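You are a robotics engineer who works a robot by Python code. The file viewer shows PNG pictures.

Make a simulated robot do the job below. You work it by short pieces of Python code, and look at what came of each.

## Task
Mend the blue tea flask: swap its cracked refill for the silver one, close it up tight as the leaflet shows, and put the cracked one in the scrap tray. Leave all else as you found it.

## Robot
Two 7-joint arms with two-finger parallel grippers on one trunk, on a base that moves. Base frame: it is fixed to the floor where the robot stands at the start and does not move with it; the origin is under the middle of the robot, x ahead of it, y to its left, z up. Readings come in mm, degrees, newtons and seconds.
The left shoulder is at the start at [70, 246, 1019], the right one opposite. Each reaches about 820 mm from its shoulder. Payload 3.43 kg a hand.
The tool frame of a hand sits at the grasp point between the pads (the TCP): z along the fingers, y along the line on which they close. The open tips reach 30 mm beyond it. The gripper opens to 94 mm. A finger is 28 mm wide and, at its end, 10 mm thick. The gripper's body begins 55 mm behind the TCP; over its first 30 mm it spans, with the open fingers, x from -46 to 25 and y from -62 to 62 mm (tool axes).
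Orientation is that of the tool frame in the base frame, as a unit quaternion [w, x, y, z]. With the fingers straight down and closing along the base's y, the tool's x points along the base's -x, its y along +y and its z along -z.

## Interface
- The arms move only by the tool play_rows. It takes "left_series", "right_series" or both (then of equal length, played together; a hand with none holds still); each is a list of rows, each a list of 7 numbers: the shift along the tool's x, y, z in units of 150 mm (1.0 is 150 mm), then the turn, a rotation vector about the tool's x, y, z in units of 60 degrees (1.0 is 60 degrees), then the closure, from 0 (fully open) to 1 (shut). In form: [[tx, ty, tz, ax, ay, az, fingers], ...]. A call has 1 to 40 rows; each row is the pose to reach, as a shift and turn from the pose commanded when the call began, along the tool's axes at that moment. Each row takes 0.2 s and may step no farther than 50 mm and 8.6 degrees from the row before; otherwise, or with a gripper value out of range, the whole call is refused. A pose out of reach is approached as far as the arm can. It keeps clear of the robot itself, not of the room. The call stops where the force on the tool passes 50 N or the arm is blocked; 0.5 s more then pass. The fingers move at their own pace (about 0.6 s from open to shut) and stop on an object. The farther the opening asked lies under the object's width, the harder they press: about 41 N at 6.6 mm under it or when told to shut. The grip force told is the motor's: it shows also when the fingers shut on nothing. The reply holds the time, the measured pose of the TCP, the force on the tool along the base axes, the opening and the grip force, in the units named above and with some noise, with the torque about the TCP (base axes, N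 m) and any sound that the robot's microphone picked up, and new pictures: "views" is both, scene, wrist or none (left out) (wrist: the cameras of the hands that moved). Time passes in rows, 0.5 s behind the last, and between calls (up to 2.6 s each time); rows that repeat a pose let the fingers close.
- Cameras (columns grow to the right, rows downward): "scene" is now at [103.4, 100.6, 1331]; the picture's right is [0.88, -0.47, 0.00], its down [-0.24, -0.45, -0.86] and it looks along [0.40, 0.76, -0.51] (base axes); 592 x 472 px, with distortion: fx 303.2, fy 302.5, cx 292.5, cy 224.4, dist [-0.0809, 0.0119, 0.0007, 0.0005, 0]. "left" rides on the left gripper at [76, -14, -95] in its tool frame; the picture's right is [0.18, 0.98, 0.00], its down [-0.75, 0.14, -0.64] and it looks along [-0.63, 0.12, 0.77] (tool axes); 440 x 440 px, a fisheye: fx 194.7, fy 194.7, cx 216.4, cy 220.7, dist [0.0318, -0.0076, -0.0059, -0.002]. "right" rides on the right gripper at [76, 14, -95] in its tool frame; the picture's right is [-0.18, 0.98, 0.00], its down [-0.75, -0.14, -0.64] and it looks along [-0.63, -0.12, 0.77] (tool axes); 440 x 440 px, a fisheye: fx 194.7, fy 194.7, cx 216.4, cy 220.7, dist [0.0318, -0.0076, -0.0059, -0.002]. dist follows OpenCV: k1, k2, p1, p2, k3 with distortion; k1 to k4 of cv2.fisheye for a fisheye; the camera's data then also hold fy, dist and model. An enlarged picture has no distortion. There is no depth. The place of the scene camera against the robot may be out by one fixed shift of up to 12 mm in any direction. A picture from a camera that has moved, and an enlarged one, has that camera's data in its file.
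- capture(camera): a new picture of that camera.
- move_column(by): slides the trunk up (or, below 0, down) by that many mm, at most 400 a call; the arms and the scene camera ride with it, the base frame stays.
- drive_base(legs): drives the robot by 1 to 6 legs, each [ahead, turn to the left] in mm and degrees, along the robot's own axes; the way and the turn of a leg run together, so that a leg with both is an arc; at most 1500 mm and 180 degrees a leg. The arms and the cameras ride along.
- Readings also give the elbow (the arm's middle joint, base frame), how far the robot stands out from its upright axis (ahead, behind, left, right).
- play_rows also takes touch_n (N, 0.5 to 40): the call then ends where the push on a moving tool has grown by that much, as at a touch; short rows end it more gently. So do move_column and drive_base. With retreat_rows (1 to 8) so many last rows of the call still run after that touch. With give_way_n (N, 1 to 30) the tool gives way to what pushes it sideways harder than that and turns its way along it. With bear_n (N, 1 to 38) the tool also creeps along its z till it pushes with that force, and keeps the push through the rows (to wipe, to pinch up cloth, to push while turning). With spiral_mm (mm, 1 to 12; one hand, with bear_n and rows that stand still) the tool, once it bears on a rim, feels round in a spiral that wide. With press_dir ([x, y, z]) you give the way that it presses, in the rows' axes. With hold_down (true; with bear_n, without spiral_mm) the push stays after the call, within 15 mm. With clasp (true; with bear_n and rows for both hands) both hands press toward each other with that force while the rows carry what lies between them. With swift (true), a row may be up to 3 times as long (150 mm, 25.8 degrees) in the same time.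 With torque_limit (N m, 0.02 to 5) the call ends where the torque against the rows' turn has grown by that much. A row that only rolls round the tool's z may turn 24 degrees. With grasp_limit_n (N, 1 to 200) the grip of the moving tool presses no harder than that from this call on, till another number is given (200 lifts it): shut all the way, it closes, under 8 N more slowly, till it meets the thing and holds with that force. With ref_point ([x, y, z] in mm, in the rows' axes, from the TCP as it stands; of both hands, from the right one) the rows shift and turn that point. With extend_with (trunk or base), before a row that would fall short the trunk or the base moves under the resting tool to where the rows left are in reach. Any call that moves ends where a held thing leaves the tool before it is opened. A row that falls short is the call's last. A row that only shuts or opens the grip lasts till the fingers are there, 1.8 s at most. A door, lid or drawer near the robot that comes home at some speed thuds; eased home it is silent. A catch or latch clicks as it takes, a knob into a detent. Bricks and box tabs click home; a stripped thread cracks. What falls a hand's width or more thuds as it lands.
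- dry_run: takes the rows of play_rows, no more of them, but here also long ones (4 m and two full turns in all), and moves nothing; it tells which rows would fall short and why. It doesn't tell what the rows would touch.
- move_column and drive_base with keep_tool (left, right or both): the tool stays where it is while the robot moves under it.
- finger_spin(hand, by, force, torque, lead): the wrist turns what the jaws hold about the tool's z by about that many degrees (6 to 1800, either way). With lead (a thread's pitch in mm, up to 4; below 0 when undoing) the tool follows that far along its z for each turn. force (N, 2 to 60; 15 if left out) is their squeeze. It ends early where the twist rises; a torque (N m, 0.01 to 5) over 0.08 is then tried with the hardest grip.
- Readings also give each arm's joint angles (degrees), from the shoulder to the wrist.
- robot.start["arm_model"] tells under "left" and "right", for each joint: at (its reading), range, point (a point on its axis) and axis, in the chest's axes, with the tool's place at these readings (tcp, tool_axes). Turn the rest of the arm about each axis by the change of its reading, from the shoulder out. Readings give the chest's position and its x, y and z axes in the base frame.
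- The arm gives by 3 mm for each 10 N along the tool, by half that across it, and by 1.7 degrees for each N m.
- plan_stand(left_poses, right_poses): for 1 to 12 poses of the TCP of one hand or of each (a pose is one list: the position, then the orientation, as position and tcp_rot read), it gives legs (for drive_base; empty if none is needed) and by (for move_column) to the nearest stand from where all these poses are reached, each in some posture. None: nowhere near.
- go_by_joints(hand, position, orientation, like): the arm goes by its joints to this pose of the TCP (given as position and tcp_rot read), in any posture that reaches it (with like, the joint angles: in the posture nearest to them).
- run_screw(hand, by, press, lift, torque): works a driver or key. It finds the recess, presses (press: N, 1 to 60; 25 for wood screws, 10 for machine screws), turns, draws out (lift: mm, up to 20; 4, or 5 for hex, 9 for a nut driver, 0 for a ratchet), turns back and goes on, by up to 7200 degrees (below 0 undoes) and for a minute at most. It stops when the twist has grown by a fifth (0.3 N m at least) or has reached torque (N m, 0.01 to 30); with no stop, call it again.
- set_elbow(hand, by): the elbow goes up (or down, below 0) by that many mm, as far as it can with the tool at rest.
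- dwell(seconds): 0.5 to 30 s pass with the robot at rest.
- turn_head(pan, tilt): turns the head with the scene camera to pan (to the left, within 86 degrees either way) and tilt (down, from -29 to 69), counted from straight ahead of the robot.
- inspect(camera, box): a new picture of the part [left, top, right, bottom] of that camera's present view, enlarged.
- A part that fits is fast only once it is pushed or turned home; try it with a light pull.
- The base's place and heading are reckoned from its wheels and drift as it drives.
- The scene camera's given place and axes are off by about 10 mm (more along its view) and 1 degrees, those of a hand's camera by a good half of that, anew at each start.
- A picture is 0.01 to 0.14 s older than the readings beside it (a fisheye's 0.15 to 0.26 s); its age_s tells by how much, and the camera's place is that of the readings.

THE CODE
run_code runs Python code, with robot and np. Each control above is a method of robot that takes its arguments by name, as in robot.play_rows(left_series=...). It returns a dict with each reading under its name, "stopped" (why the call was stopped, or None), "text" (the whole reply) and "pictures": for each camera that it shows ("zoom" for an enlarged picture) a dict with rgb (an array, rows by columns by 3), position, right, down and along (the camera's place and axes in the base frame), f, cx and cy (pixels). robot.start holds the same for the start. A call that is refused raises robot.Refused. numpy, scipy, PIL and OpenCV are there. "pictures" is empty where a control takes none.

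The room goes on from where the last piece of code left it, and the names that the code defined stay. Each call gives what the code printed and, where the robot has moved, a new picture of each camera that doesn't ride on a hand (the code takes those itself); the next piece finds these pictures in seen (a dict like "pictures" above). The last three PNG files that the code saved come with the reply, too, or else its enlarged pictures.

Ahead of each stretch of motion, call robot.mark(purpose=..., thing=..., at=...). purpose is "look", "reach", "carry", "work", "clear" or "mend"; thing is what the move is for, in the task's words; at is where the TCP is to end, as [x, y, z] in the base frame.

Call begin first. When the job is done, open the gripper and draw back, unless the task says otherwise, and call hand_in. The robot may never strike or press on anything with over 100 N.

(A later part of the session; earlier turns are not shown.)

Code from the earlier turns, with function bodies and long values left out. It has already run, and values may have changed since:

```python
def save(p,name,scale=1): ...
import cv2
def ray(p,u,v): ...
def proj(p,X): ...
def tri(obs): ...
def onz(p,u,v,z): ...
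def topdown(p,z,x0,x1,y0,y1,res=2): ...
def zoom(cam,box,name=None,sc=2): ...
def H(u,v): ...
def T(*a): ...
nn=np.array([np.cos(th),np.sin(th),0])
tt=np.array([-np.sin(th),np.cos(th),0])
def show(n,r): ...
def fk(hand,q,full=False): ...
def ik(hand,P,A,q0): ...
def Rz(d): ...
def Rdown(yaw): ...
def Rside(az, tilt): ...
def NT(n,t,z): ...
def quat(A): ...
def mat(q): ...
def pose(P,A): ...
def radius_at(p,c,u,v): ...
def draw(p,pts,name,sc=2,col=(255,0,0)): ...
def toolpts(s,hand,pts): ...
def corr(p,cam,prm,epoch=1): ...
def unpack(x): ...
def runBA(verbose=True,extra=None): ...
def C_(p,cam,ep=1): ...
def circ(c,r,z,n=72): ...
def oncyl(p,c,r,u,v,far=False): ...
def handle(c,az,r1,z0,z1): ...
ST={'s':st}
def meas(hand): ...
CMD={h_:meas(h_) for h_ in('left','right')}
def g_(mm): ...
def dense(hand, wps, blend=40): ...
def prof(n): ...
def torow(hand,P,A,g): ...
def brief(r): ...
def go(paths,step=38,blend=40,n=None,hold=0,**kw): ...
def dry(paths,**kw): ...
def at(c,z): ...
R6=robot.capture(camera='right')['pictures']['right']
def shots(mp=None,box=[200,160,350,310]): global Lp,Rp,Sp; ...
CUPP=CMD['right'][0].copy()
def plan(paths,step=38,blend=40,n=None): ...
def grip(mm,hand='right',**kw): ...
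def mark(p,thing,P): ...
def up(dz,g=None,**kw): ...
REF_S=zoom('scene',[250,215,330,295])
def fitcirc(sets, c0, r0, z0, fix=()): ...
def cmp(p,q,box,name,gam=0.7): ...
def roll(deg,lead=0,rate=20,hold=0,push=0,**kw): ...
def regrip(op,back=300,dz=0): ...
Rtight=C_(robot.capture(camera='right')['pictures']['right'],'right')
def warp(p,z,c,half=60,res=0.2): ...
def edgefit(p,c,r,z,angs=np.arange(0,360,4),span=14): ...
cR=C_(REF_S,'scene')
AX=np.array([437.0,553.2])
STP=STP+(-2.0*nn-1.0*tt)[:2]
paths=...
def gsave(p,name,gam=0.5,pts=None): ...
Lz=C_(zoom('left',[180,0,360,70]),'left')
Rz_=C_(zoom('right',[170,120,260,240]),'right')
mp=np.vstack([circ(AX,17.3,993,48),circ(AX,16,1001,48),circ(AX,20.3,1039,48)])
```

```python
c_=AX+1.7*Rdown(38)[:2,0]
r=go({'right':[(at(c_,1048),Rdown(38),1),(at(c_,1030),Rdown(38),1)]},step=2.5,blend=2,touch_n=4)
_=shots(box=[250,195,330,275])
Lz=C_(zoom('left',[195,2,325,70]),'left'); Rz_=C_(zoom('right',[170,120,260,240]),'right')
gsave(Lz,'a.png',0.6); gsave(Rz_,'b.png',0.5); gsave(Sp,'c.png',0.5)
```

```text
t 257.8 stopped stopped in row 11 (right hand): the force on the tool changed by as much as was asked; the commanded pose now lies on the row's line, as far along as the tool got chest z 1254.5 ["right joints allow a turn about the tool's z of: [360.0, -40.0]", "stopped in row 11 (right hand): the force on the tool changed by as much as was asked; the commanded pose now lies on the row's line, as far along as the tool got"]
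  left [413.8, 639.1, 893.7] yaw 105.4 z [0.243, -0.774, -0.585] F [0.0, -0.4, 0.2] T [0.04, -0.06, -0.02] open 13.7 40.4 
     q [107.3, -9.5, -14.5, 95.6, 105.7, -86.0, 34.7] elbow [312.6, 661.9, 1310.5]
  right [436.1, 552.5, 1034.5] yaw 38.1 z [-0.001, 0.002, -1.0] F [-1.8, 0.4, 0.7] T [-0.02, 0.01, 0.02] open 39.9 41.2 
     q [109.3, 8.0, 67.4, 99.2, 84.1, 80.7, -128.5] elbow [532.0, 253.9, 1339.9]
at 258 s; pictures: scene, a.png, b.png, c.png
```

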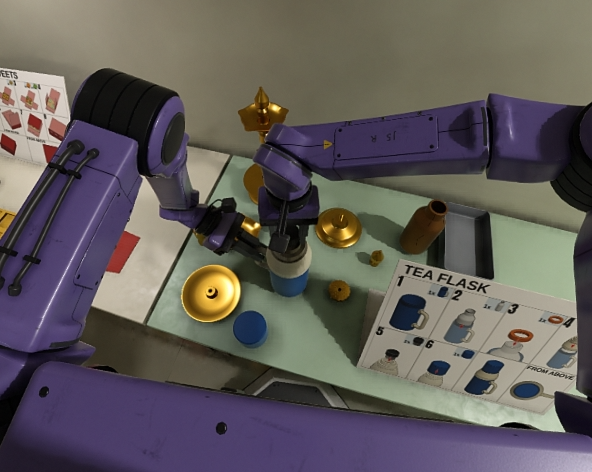

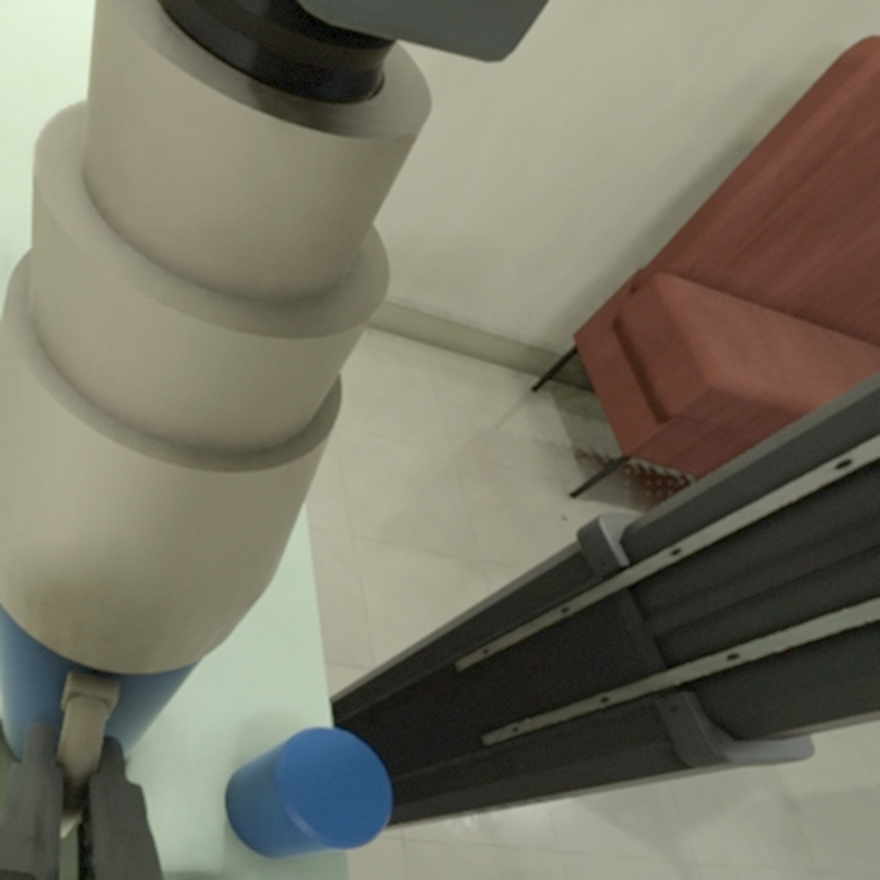

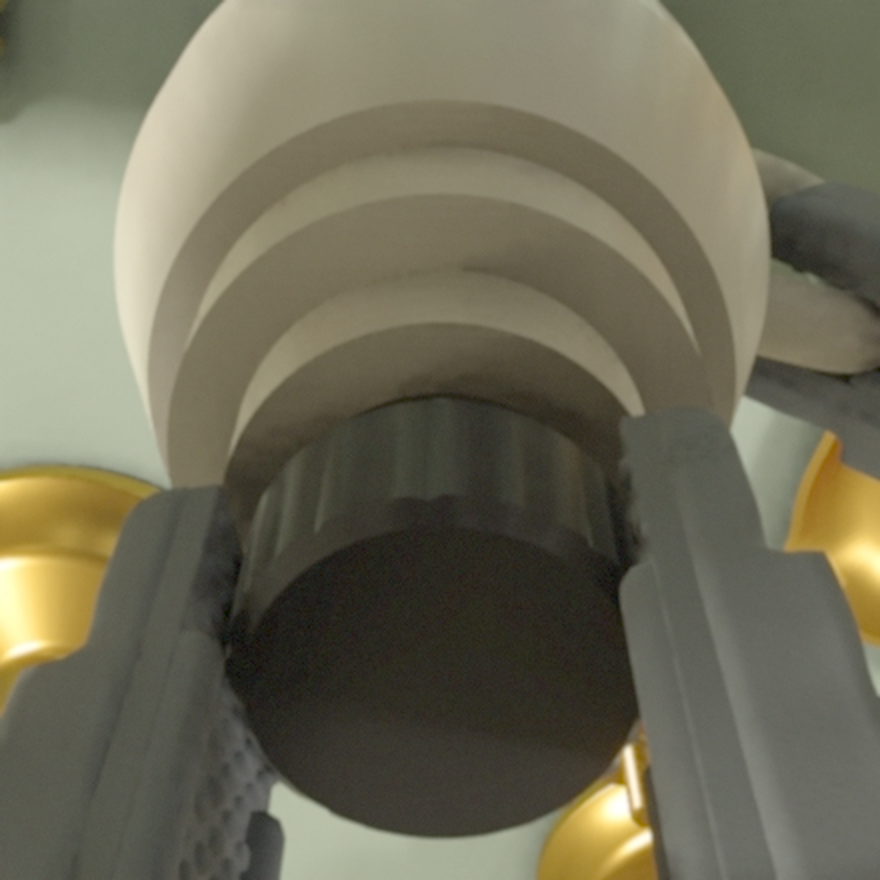

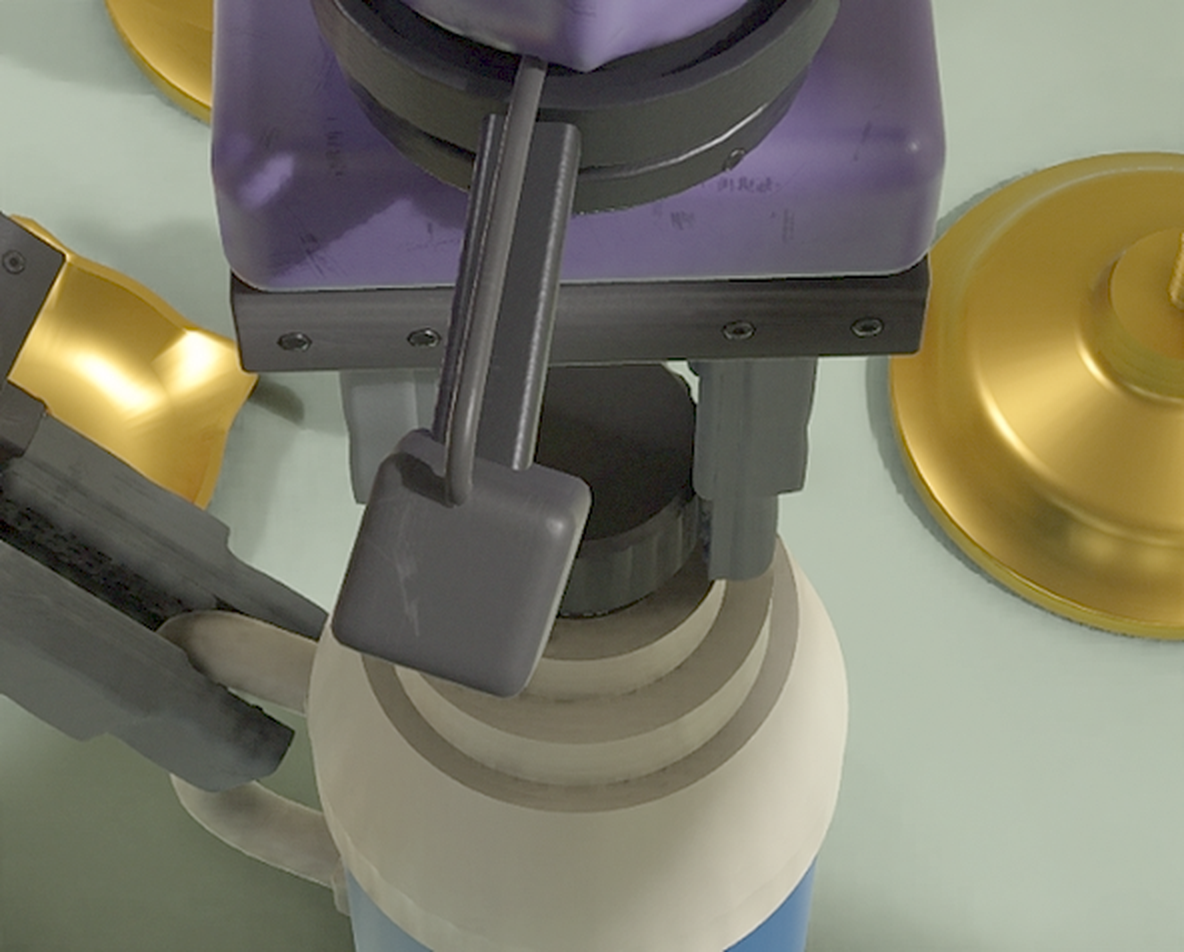

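```python
mark('work','screw the stopper in',at(AX,1029))
P0,A0=CMD['right']; ecc=np.array([-1.1,0,0])
try:
    r=roll(-288,2.8,rate=16,push=1.0,hold=2,torque_limit=0.4,ref_point=ecc.tolist())
    if not r['stopped']:
        P1,A1=CMD['right']; CMD['right']=(P1+A0@ecc-A1@ecc,A1)
except robot.Refused as e:
    print('refused',e); r=roll(-288,2.8,rate=16,push=1.0,hold=2,torque_limit=0.4)
print(CMD['right'][0])
_=shots(box=[250,195,330,275])
Lz=C_(zoom('left',[195,2,325,70]),'left'); Rz_=C_(zoom('right',[170,120,260,240]),'right')
gsave(Lz,'a.png',0.6); gsave(Rz_,'b.png',0.5); gsave(Sp,'c.png',0.5)
```

```text
t 262.5 stopped None chest z 1253.7 ["right joints allow a turn about the tool's z of: [70.0, -330.0]"]
  left [414.4, 638.9, 892.9] yaw 105.3 z [0.251, -0.772, -0.584] F [1.0, 1.2, -0.3] T [0.11, -0.19, 0.07] open 13.6 41.1 
     q [107.2, -9.5, -14.5, 95.6, 105.9, -85.9, 34.3] elbow [311.1, 661.5, 1310.1]
  right [436.4, 551.7, 1031.6] yaw 110.4 z [-0.005, 0.003, -1.0] F [0.4, -1.1, 0.0] T [0.0, 0.33, 0.04] open 39.9 41.5 
     q [96.0, 11.8, 79.2, 99.0, 65.8, 95.2, 155.8] elbow [547.7, 240.3, 1280.5]
[ 437.3  552.2 1031.3]
at 263 s; pictures: scene, a.png, b.png, c.png
```

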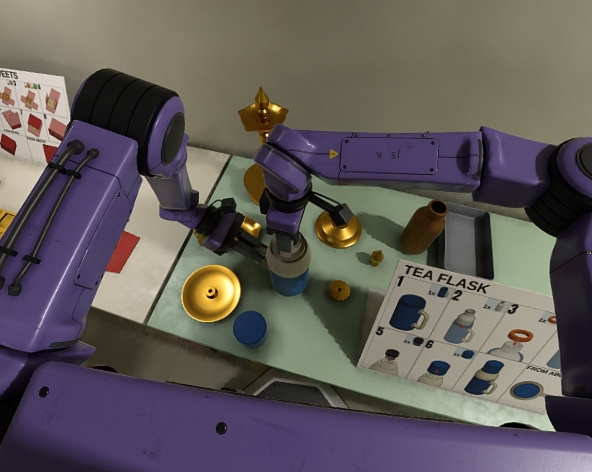

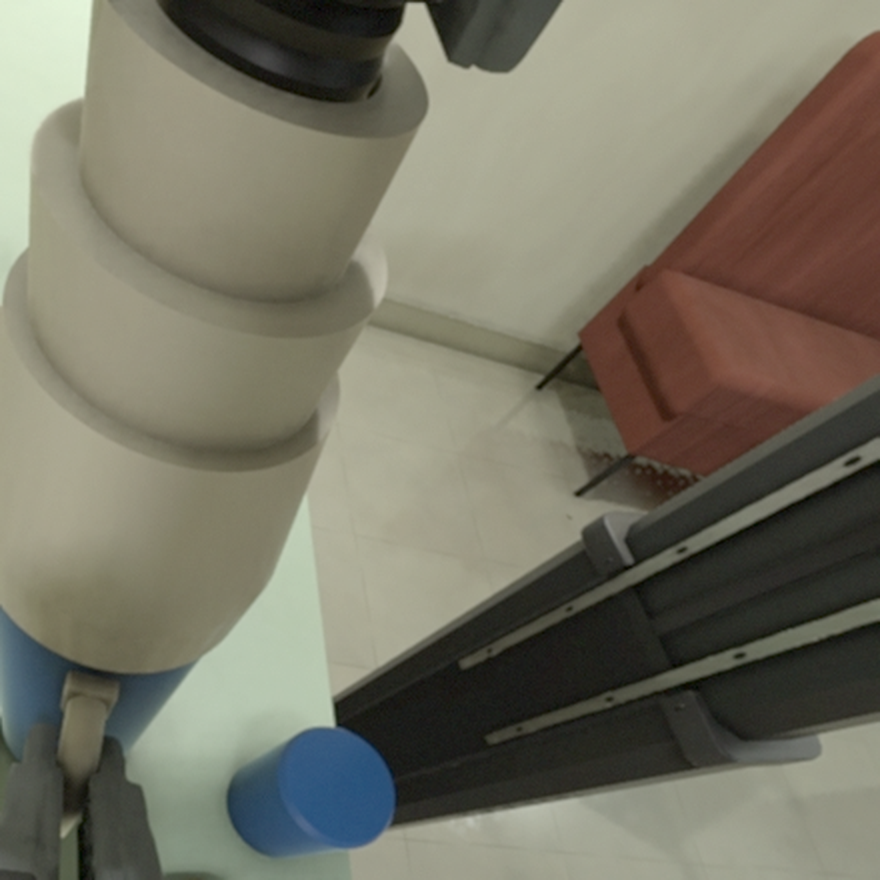

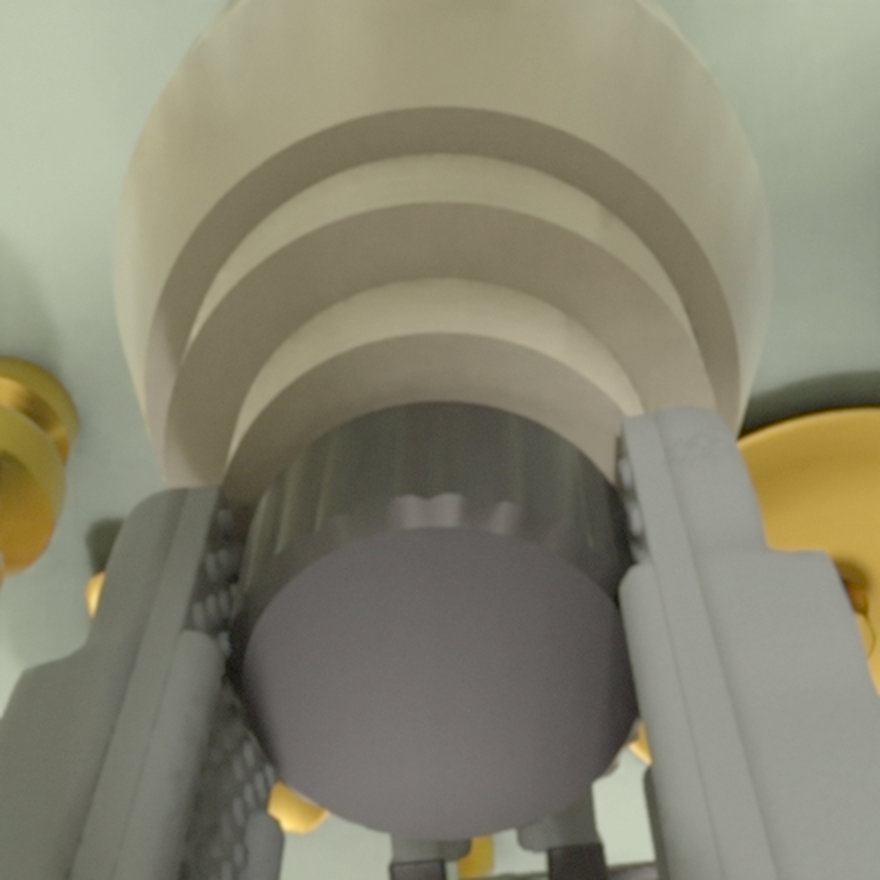

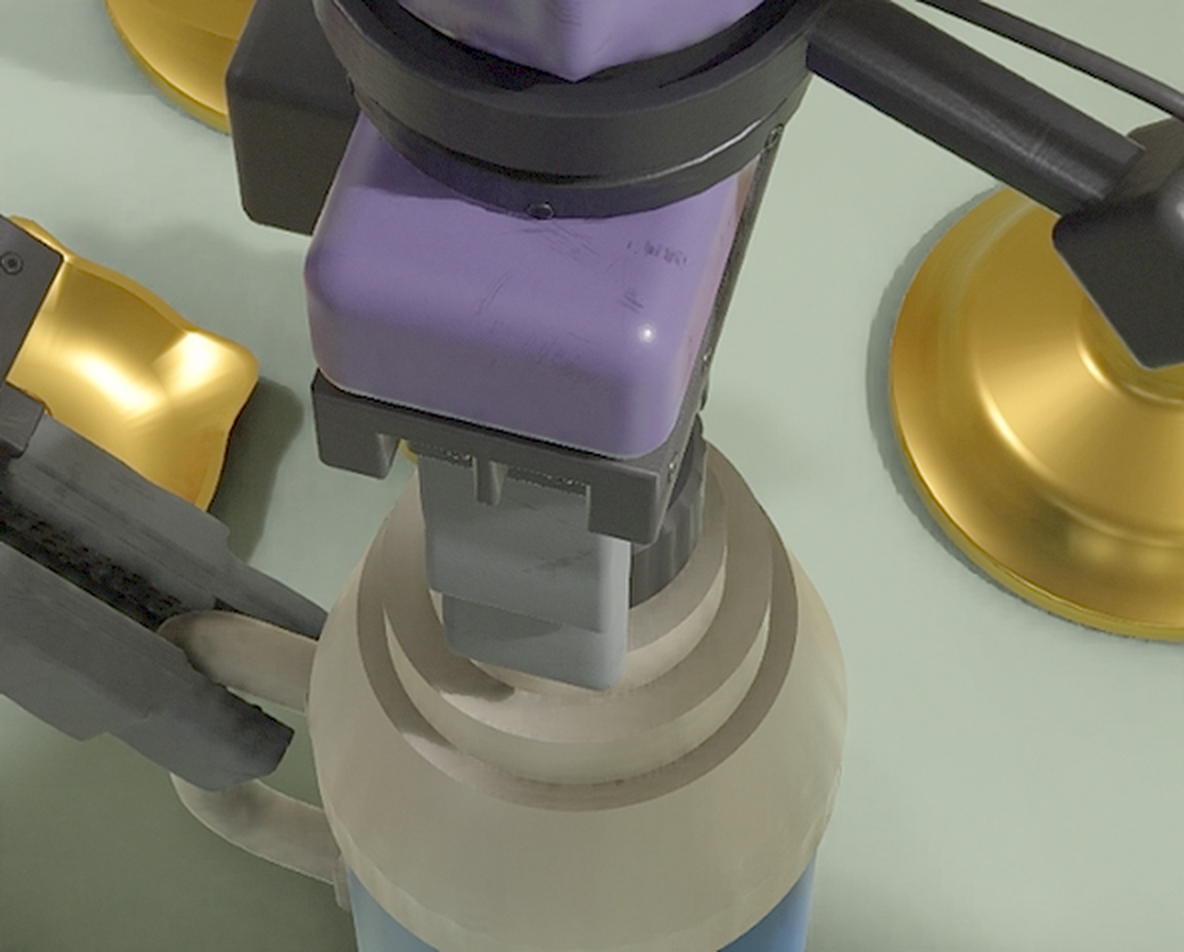

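```python
AX=np.array([436.8,553.1]); tot=288
def regrip2(z,op,back):
    P,A=CMD['right']; yaw=np.degrees(np.arctan2(-A[1,0],-A[0,0]))
    go({'right':[(at(AX,z),Rdown(yaw),g_(op))]},n=1,hold=1)
    roll(back,0,rate=23.5); return grip(0)
r=regrip2(1032.5,54,300)
r=roll(-300,2.9,rate=20,hold=2,torque_limit=0.4); tot+=300
if not r['stopped']:
    r=regrip2(1031.8,54,290)
    r=roll(-280,2.9,rate=16,hold=2,torque_limit=0.4); tot+=280
_=shots(box=[250,195,330,275])
Lz=C_(zoom('left',[195,2,325,70]),'left'); Rz_=C_(zoom('right',[170,120,260,240]),'right')
gsave(Lz,'a.png',0.6); gsave(Rz_,'b.png',0.5); gsave(Sp,'c.png',0.5)
```

```text
t 263.1 stopped None chest z 1253.7 ["right joints allow a turn about the tool's z of: [20.0, -330.0]"]
  left [414.5, 638.6, 893.0] yaw 105.4 z [0.25, -0.772, -0.585] F [0.6, 0.6, -0.3] T [0.13, -0.2, 0.03] open 13.6 41.3 
     q [107.3, -9.6, -14.5, 95.7, 105.9, -85.7, 34.2] elbow [311.9, 660.4, 1311.7]
  right [437.6, 553.4, 1032.8] yaw 110.4 z [-0.007, 0.005, -1.0] F [-0.3, -0.5, 1.6] T [-0.01, 0.02, 0.01] open 54.0 0.0 
     q [96.0, 11.7, 79.4, 98.8, 65.9, 95.3, 155.7] elbow [549.5, 239.1, 1278.6]
t 266.8 stopped None chest z 1253.7 ["right joints allow a turn about the tool's z of: [360.0, -30.0]"]
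  left [414.5, 638.5, 893.0] yaw 105.4 z [0.25, -0.772, -0.585] F [1.0, 1.5, -0.5] T [0.11, -0.14, 0.04] open 13.6 40.7 
     q [107.3, -9.6, -14.5, 95.7, 105.8, -85.8, 34.3] elbow [311.9, 660.4, 1311.7]
  right [437.0, 552.4, 1031.0] yaw 50.2 z [0.004, 0.002, -1.0] F [-0.6, 0.3, 0.9] T [0.0, -0.03, 0.02] open 54.0 0.0 
     q [109.4, 7.6, 67.1, 98.9, 84.0, 80.5, -140.4] elbow [528.8, 249.3, 1340.7]
t 267.9 stopped None chest z 1253.7 ["right joints allow a turn about the tool's z of: [360.0, -30.0]"]
  left [414.4, 638.6, 893.0] yaw 105.4 z [0.249, -0.771, -0.586] F [-0.3, 1.1, -1.0] T [0.12, -0.15, 0.01] open 13.6 40.9 
     q [107.2, -9.6, -14.5, 95.6, 105.8, -85.8, 34.4] elbow [311.9, 660.4, 1311.7]
  right [437.3, 552.8, 1031.0] yaw 50.2 z [0.004, 0.002, -1.0] F [0.2, -0.7, 1.3] T [0.02, 0.0, 0.01] open 40.0 41.0 
     q [109.4, 7.5, 67.1, 98.8, 84.1, 80.6, -140.5] elbow [529.8, 253.8, 1336.1]
t 272.0 stopped None chest z 1253.2 ["right joints allow a turn about the tool's z of: [70.0, -330.0]"]
  left [414.4, 638.7, 893.0] yaw 105.3 z [0.248, -0.771, -0.587] F [0.0, 1.8, -0.4] T [0.15, -0.15, -0.03] open 13.6 41.1 
     q [107.4, -9.6, -14.5, 95.8, 105.8, -85.9, 34.4] elbow [311.9, 660.4, 1311.7]
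  right [436.3, 553.5, 1029.6] yaw 110.2 z [-0.0, 0.003, -1.0] F [0.1, -0.6, 0.1] T [-0.01, 0.02, 0.02] open 40.0 40.9 
     q [96.1, 11.5, 79.1, 98.9, 65.8, 95.1, 156.1] elbow [547.3, 242.4, 1280.1]
t 272.7 stopped None chest z 1253.2 ["right joints allow a turn about the tool's z of: [70.0, -330.0]"]
  left [414.4, 638.6, 893.0] yaw 105.3 z [0.248, -0.771, -0.587] F [0.3, 0.2, -0.4] T [0.13, -0.16, 0.04] open 13.6 40.9 
     q [107.5, -9.6, -14.5, 95.8, 105.8, -85.8, 34.4] elbow [311.9, 660.4, 1311.7]
  right [436.5, 552.8, 1032.1] yaw 110.2 z [-0.0, 0.003, -1.0] F [0.3, -0.4, -0.1] T [0.02, -0.01, -0.03] open 54.1 0.0 
     q [96.3, 11.5, 79.2, 98.8, 65.9, 95.3, 155.9] elbow [549.0, 243.8, 1278.0]
t 276.0 stopped None chest z 1253.2 ["right joints allow a turn about the tool's z of: [360.0, -40.0]"]
  left [414.4, 638.5, 893.0] yaw 105.3 z [0.248, -0.771, -0.587] F [-1.5, 0.2, -0.6] T [0.11, -0.13, -0.04] open 13.6 41.3 
     q [107.5, -9.6, -14.5, 95.8, 105.8, -85.8, 34.4] elbow [311.9, 660.4, 1311.7]
  right [437.3, 553.3, 1029.7] yaw 40.3 z [0.003, -0.001, -1.0] F [0.7, -1.0, 0.6] T [-0.01, 0.01, -0.01] open 54.1 0.0 
     q [109.1, 7.6, 67.2, 98.8, 83.8, 80.8, -130.7] elbow [531.4, 250.3, 1338.0]
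t 276.8 stopped None chest z 1253.3 ["right joints allow a turn about the tool's z of: [360.0, -40.0]"]
  left [414.3, 638.6, 893.0] yaw 105.4 z [0.246, -0.772, -0.587] F [-0.3, 1.1, -1.4] T [0.16, -0.1, -0.03] open 13.6 40.8 
     q [107.4, -9.6, -14.5, 95.8, 105.7, -85.9, 34.5] elbow [311.9, 660.4, 1311.7]
  right [437.5, 553.4, 1029.9] yaw 40.3 z [0.003, -0.003, -1.0] F [0.2, -1.5, 0.2] T [-0.01, -0.02, 0.05] open 40.0 40.8 
     q [109.1, 7.6, 67.2, 98.7, 83.8, 80.9, -130.8] elbow [531.4, 250.3, 1338.0]
t 281.5 stopped None chest z 1253.4 ["right joints allow a turn about the tool's z of: [80.0, -320.0]"]
  left [414.4, 638.5, 893.0] yaw 105.5 z [0.249, -0.771, -0.587] F [0.7, 0.5, -1.1] T [0.18, -0.14, -0.05] open 13.6 41.5 
     q [107.4, -9.6, -14.5, 95.8, 105.8, -85.8, 34.5] elbow [311.9, 660.4, 1311.7]
  right [437.1, 554.0, 1028.3] yaw 120.0 z [0.0, -0.0, -1.0] F [0.1, -1.1, 2.3] T [0.02, -0.03, 0.03] open 40.0 41.2 
     q [96.9, 11.3, 78.1, 98.8, 66.9, 94.0, 146.5] elbow [548.2, 240.9, 1282.0]
at 282 s; pictures: scene, a.png, b.png, c.png
```

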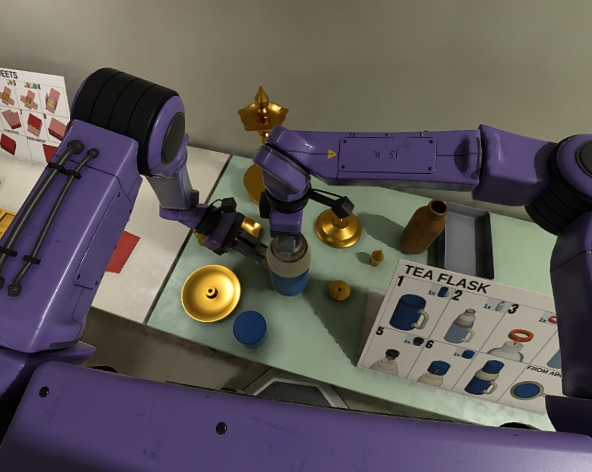

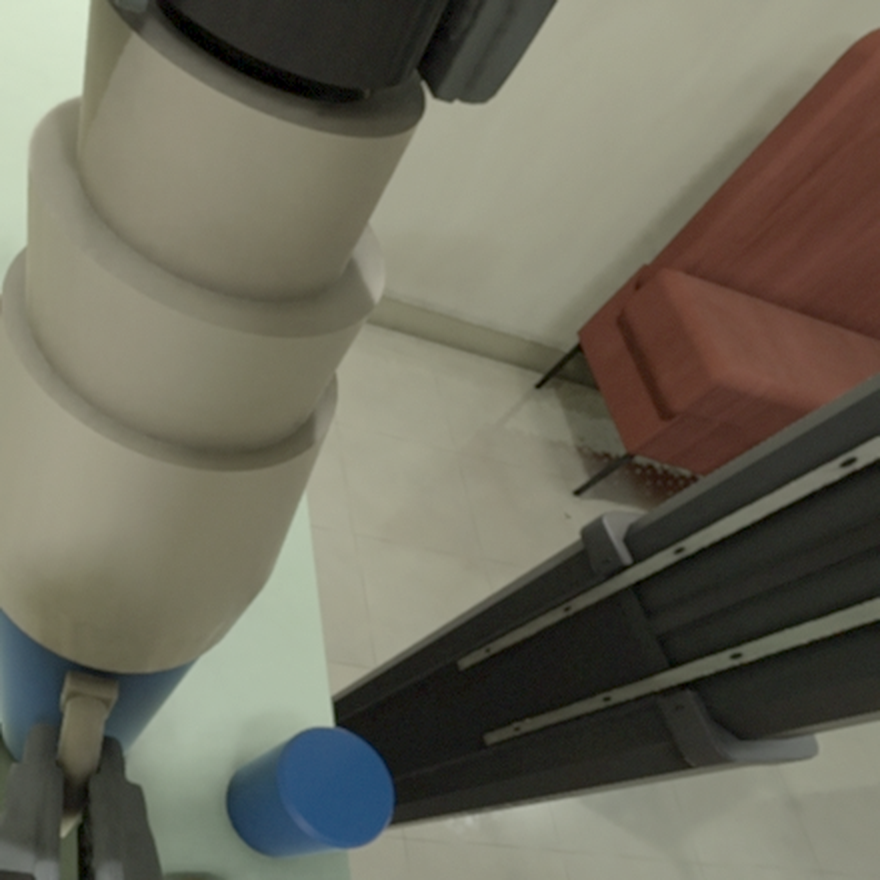

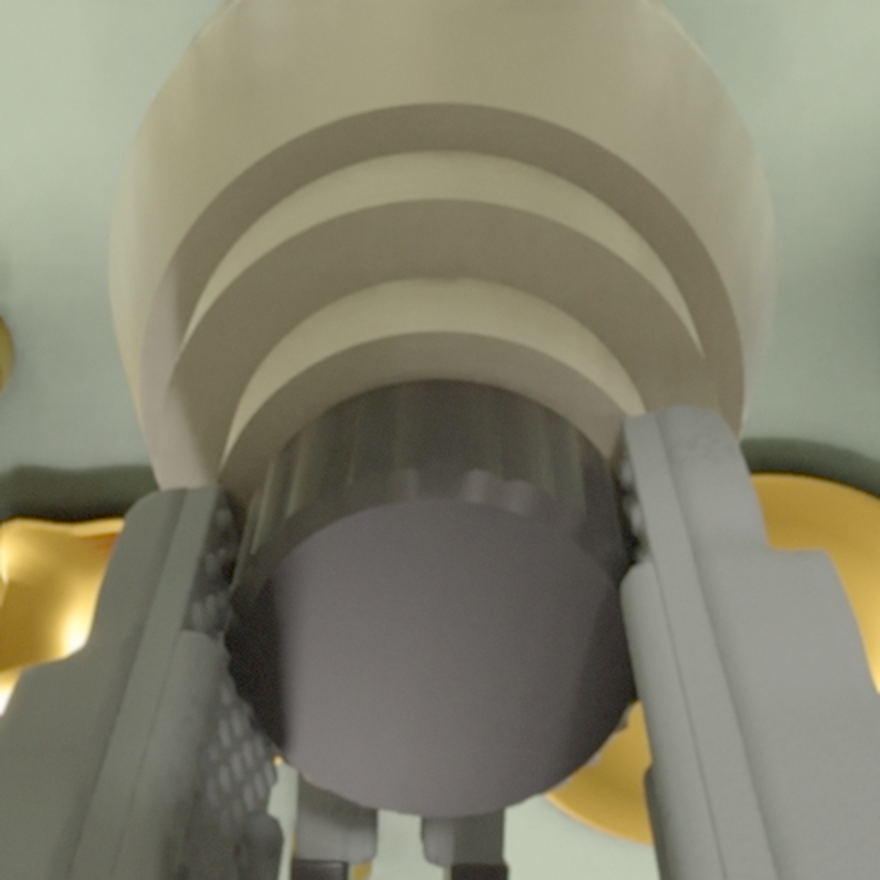

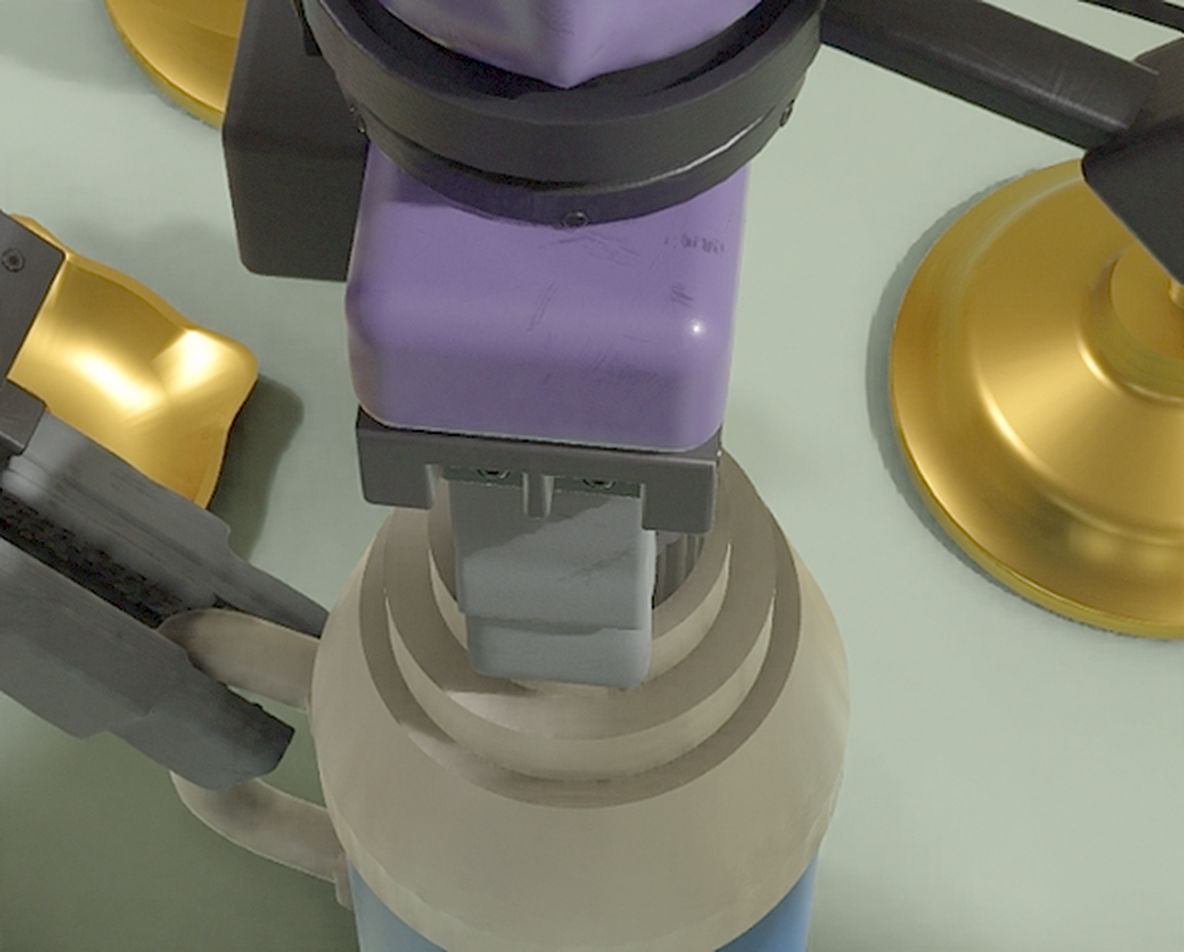

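```python
r=regrip2(1031.8,54,270)
angs=np.cumsum([7,14,18,18,18,18,18,18,18,16,12,8,5]+[2.5]*26)
rows=[[0,0,2.9*min(a,215)/360/150,0,0,a/60,1.0] for a in angs.tolist()]
r=robot.play_rows(right_series=rows,torque_limit=0.55); ST['s']=r; CMD['right']=meas('right'); CMD['left']=meas('left'); brief(r)
_=shots(box=[250,195,330,275])
Lz=C_(zoom('left',[195,2,325,70]),'left'); Rz_=C_(zoom('right',[170,120,260,240]),'right')
gsave(Lz,'a.png',0.6); gsave(Rz_,'b.png',0.5); gsave(Sp,'c.png',0.5)
```

```text
t 282.2 stopped None chest z 1253.4 ["right joints allow a turn about the tool's z of: [80.0, -320.0]"]
  left [414.4, 638.5, 893.0] yaw 105.4 z [0.246, -0.772, -0.587] F [-0.6, -0.1, -0.5] T [0.12, -0.09, 0.01] open 13.6 41.2 
     q [107.4, -9.7, -14.5, 95.8, 105.8, -85.8, 34.4] elbow [311.9, 660.4, 1311.7]
  right [437.4, 553.2, 1032.8] yaw 120.0 z [0.001, 0.002, -1.0] F [0.3, 0.8, 1.0] T [-0.04, -0.01, 0.02] open 54.4 0.1 
     q [97.2, 11.3, 78.3, 98.9, 67.1, 94.3, 146.4] elbow [547.8, 245.5, 1285.1]
t 285.5 stopped None chest z 1253.4 ["right joints allow a turn about the tool's z of: [350.0, -50.0]"]
  left [414.4, 638.4, 893.0] yaw 105.4 z [0.246, -0.772, -0.587] F [0.0, -0.6, 0.5] T [0.11, -0.13, -0.02] open 13.6 41.2 
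     q [107.4, -9.6, -14.5, 95.8, 105.8, -85.8, 34.5] elbow [311.9, 660.4, 1311.7]
  right [437.4, 553.2, 1033.0] yaw 30.5 z [-0.004, 0.001, -1.0] F [-0.7, 0.4, 0.6] T [-0.03, 0.0, 0.01] open 54.4 0.1 
     q [108.9, 7.9, 67.5, 98.9, 83.8, 80.8, -121.1] elbow [531.9, 250.0, 1333.3]
t 286.4 stopped None chest z 1253.4 ["right joints allow a turn about the tool's z of: [350.0, -50.0]"]
  left [414.3, 638.6, 893.0] yaw 105.5 z [0.246, -0.772, -0.586] F [0.0, 0.6, 0.3] T [0.12, -0.02, -0.04] open 13.6 40.9 
     q [107.4, -9.6, -14.5, 95.8, 105.7, -85.9, 34.6] elbow [311.9, 660.4, 1311.7]
  right [437.8, 553.1, 1032.9] yaw 30.4 z [-0.005, 0.003, -1.0] F [0.4, -0.5, 0.1] T [-0.01, 0.0, 0.03] open 40.0 41.2 
     q [108.9, 7.9, 67.5, 98.7, 83.8, 81.0, -121.0] elbow [531.9, 250.0, 1333.3]
t 291.9 stopped stopped in row 26 (right hand): the torque grew by the amount asked; the commanded pose is now the measured one chest z 1253.4 ["right joints allow a turn about the tool's z of: [140.0, -260.0]", 'stopped in row 26 (right hand): the torque grew by the amount asked; the commanded pose is now the measured one']
  left [414.4, 638.5, 893.0] yaw 104.9 z [0.24, -0.774, -0.585] F [-1.4, 0.6, 0.3] T [-0.07, -0.07, 0.12] open 13.6 41.0 
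     q [107.3, -9.7, -14.6, 95.4, 105.3, -86.0, 34.7] elbow [312.9, 660.8, 1310.7]
  right [437.8, 552.3, 1029.9] yaw 176.8 z [-0.002, -0.004, -1.0] F [1.1, -1.3, 0.4] T [0.0, 0.01, -0.2] open 40.2 40.8 
     q [101.5, 10.1, 74.0, 98.7, 73.4, 89.2, 91.1] elbow [543.4, 243.9, 1303.0]
at 292 s; pictures: scene, a.png, b.png, c.png
```

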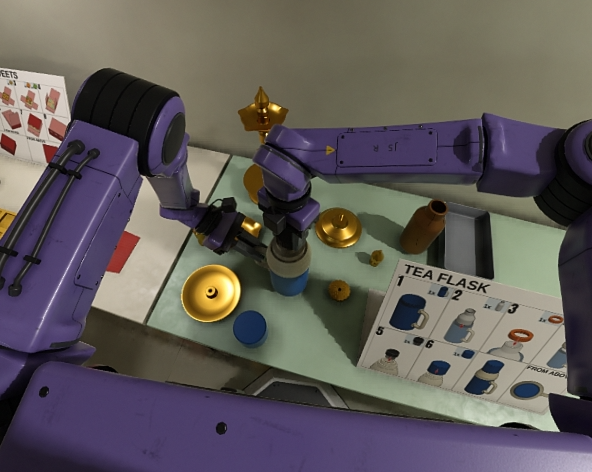

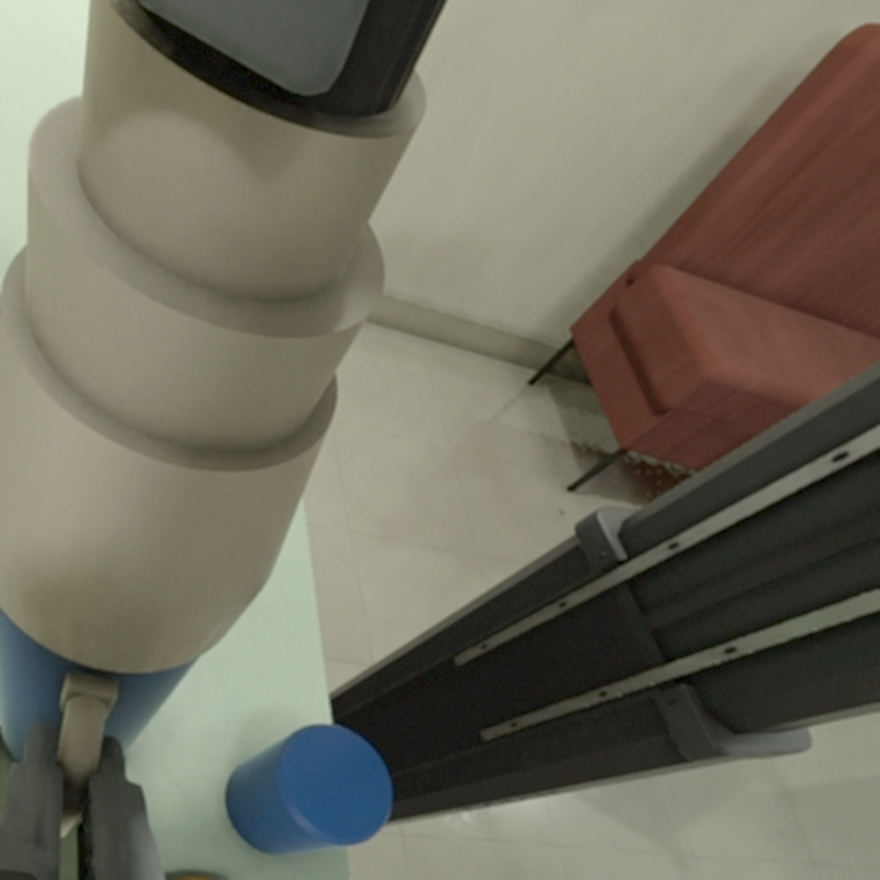

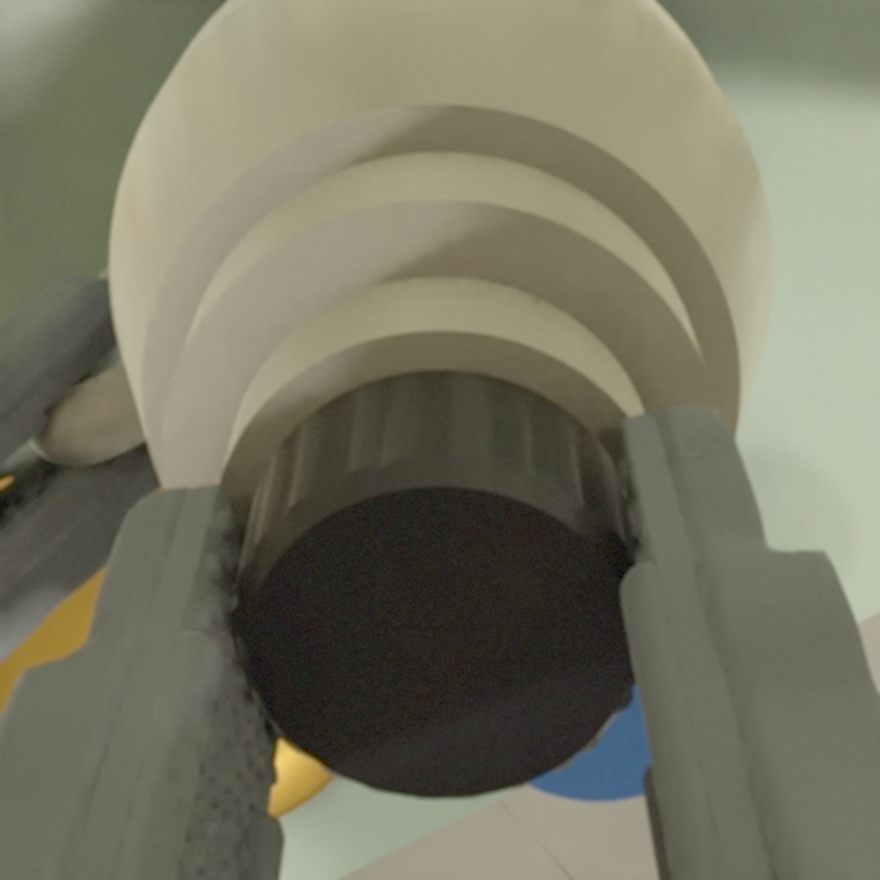

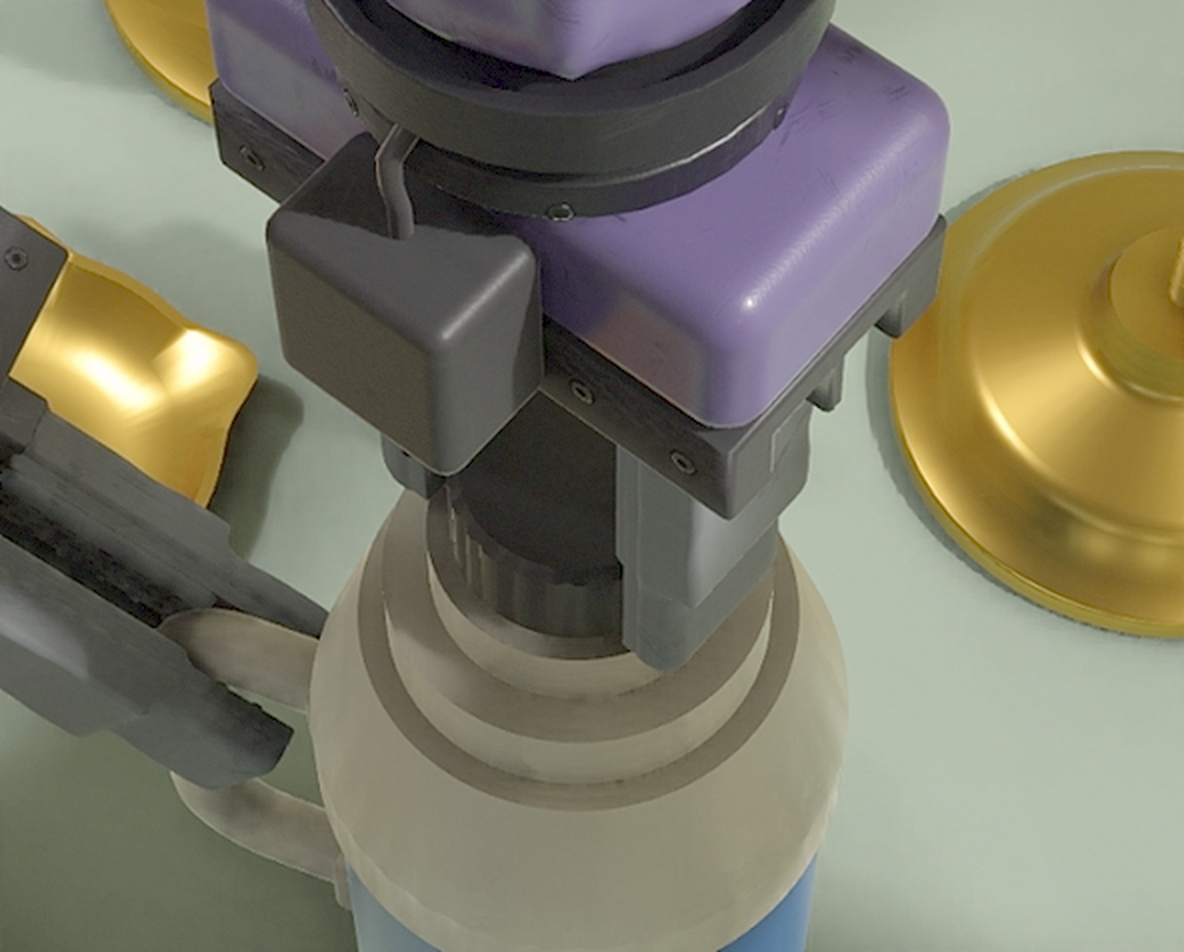

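```python
r=roll(-6.5,0,rate=2,hold=2)
mark('clear','stopper',at(AX,1075))
r=grip(58)
P=CMD['right'][0]; CUP=CUPP[:2]
paths={'right':[(at(P,1060),Rdown(-186),g_(62)),(at(P,1088),Rdown(-165),g_(70)),(NT(465,365,1088),Rdown(-70),g_(85)),(at(CUP,900),Rdown(20),g_(90)),(at(CUP,820),Rdown(20),g_(90))]}
d=dry(paths,blend=28,step=42)
if 'every row is in reach' in d['text']:
    mark('reach','cup',at(CUP,820))
    r=go(paths,blend=28,step=42)
_=shots(box=[240,205,340,305])
cmp(R6,Rp,(135,120,295,280),'b.png')
```

```text
t 293.4 stopped None chest z 1253.4 ["right joints allow a turn about the tool's z of: [80.0, -270.0]"]
  left [416.2, 639.8, 892.4] yaw 103.5 z [0.222, -0.78, -0.585] F [3.1, 2.7, -2.1] T [-0.13, -0.01, -0.65] open 13.6 41.1 
     q [107.0, -9.8, -14.8, 94.2, 104.4, -86.8, 35.3] elbow [313.6, 661.6, 1308.3]
  right [437.3, 552.6, 1029.9] yaw 172.5 z [-0.004, -0.004, -1.0] F [-0.8, -2.5, 1.5] T [0.0, 0.04, 0.95] open 40.2 40.4 
     q [101.2, 10.3, 74.4, 98.7, 73.1, 89.5, 95.3] elbow [544.5, 243.2, 1302.7]
t 294.1 stopped None chest z 1253.5 ["right joints allow a turn about the tool's z of: [80.0, -270.0]"]
  left [414.1, 639.7, 893.2] yaw 104.4 z [0.238, -0.775, -0.585] F [-0.7, -1.0, 0.4] T [0.01, -0.12, -0.06] open 13.6 40.9 
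     q [107.3, -9.7, -14.6, 95.2, 105.2, -86.2, 34.7] elbow [314.3, 663.0, 1309.8]
  right [436.7, 553.1, 1029.6] yaw 170.6 z [-0.006, -0.003, -1.0] F [-0.3, -0.3, -0.7] T [0.01, 0.03, 0.01] open 58.0 0.1 
     q [101.1, 10.3, 74.4, 98.5, 73.0, 89.6, 97.0] elbow [542.4, 244.5, 1299.7]
[30]
every row is in reach
t 300.6 stopped None chest z 1253.6 ["right joints allow a turn about the tool's z of: [320.0, -100.0]"]
  left [414.2, 639.8, 893.2] yaw 104.4 z [0.238, -0.775, -0.585] F [0.0, -0.3, 1.0] T [0.0, -0.1, -0.05] open 13.6 41.2 
     q [107.2, -9.7, -14.6, 95.2, 105.2, -86.2, 34.7] elbow [311.4, 660.6, 1312.0]
  right [276.2, 541.0, 820.4] yaw 20.5 z [0.003, -0.006, -1.0] F [-0.5, -0.4, 0.1] T [-0.03, 0.02, -0.01] open 90.0 0.1 
     q [82.8, -15.1, 53.5, 91.7, 62.6, 65.9, -78.1] elbow [469.1, 347.5, 1200.7]
at 301 s; pictures: scene, a.png, c.png, b.png
```

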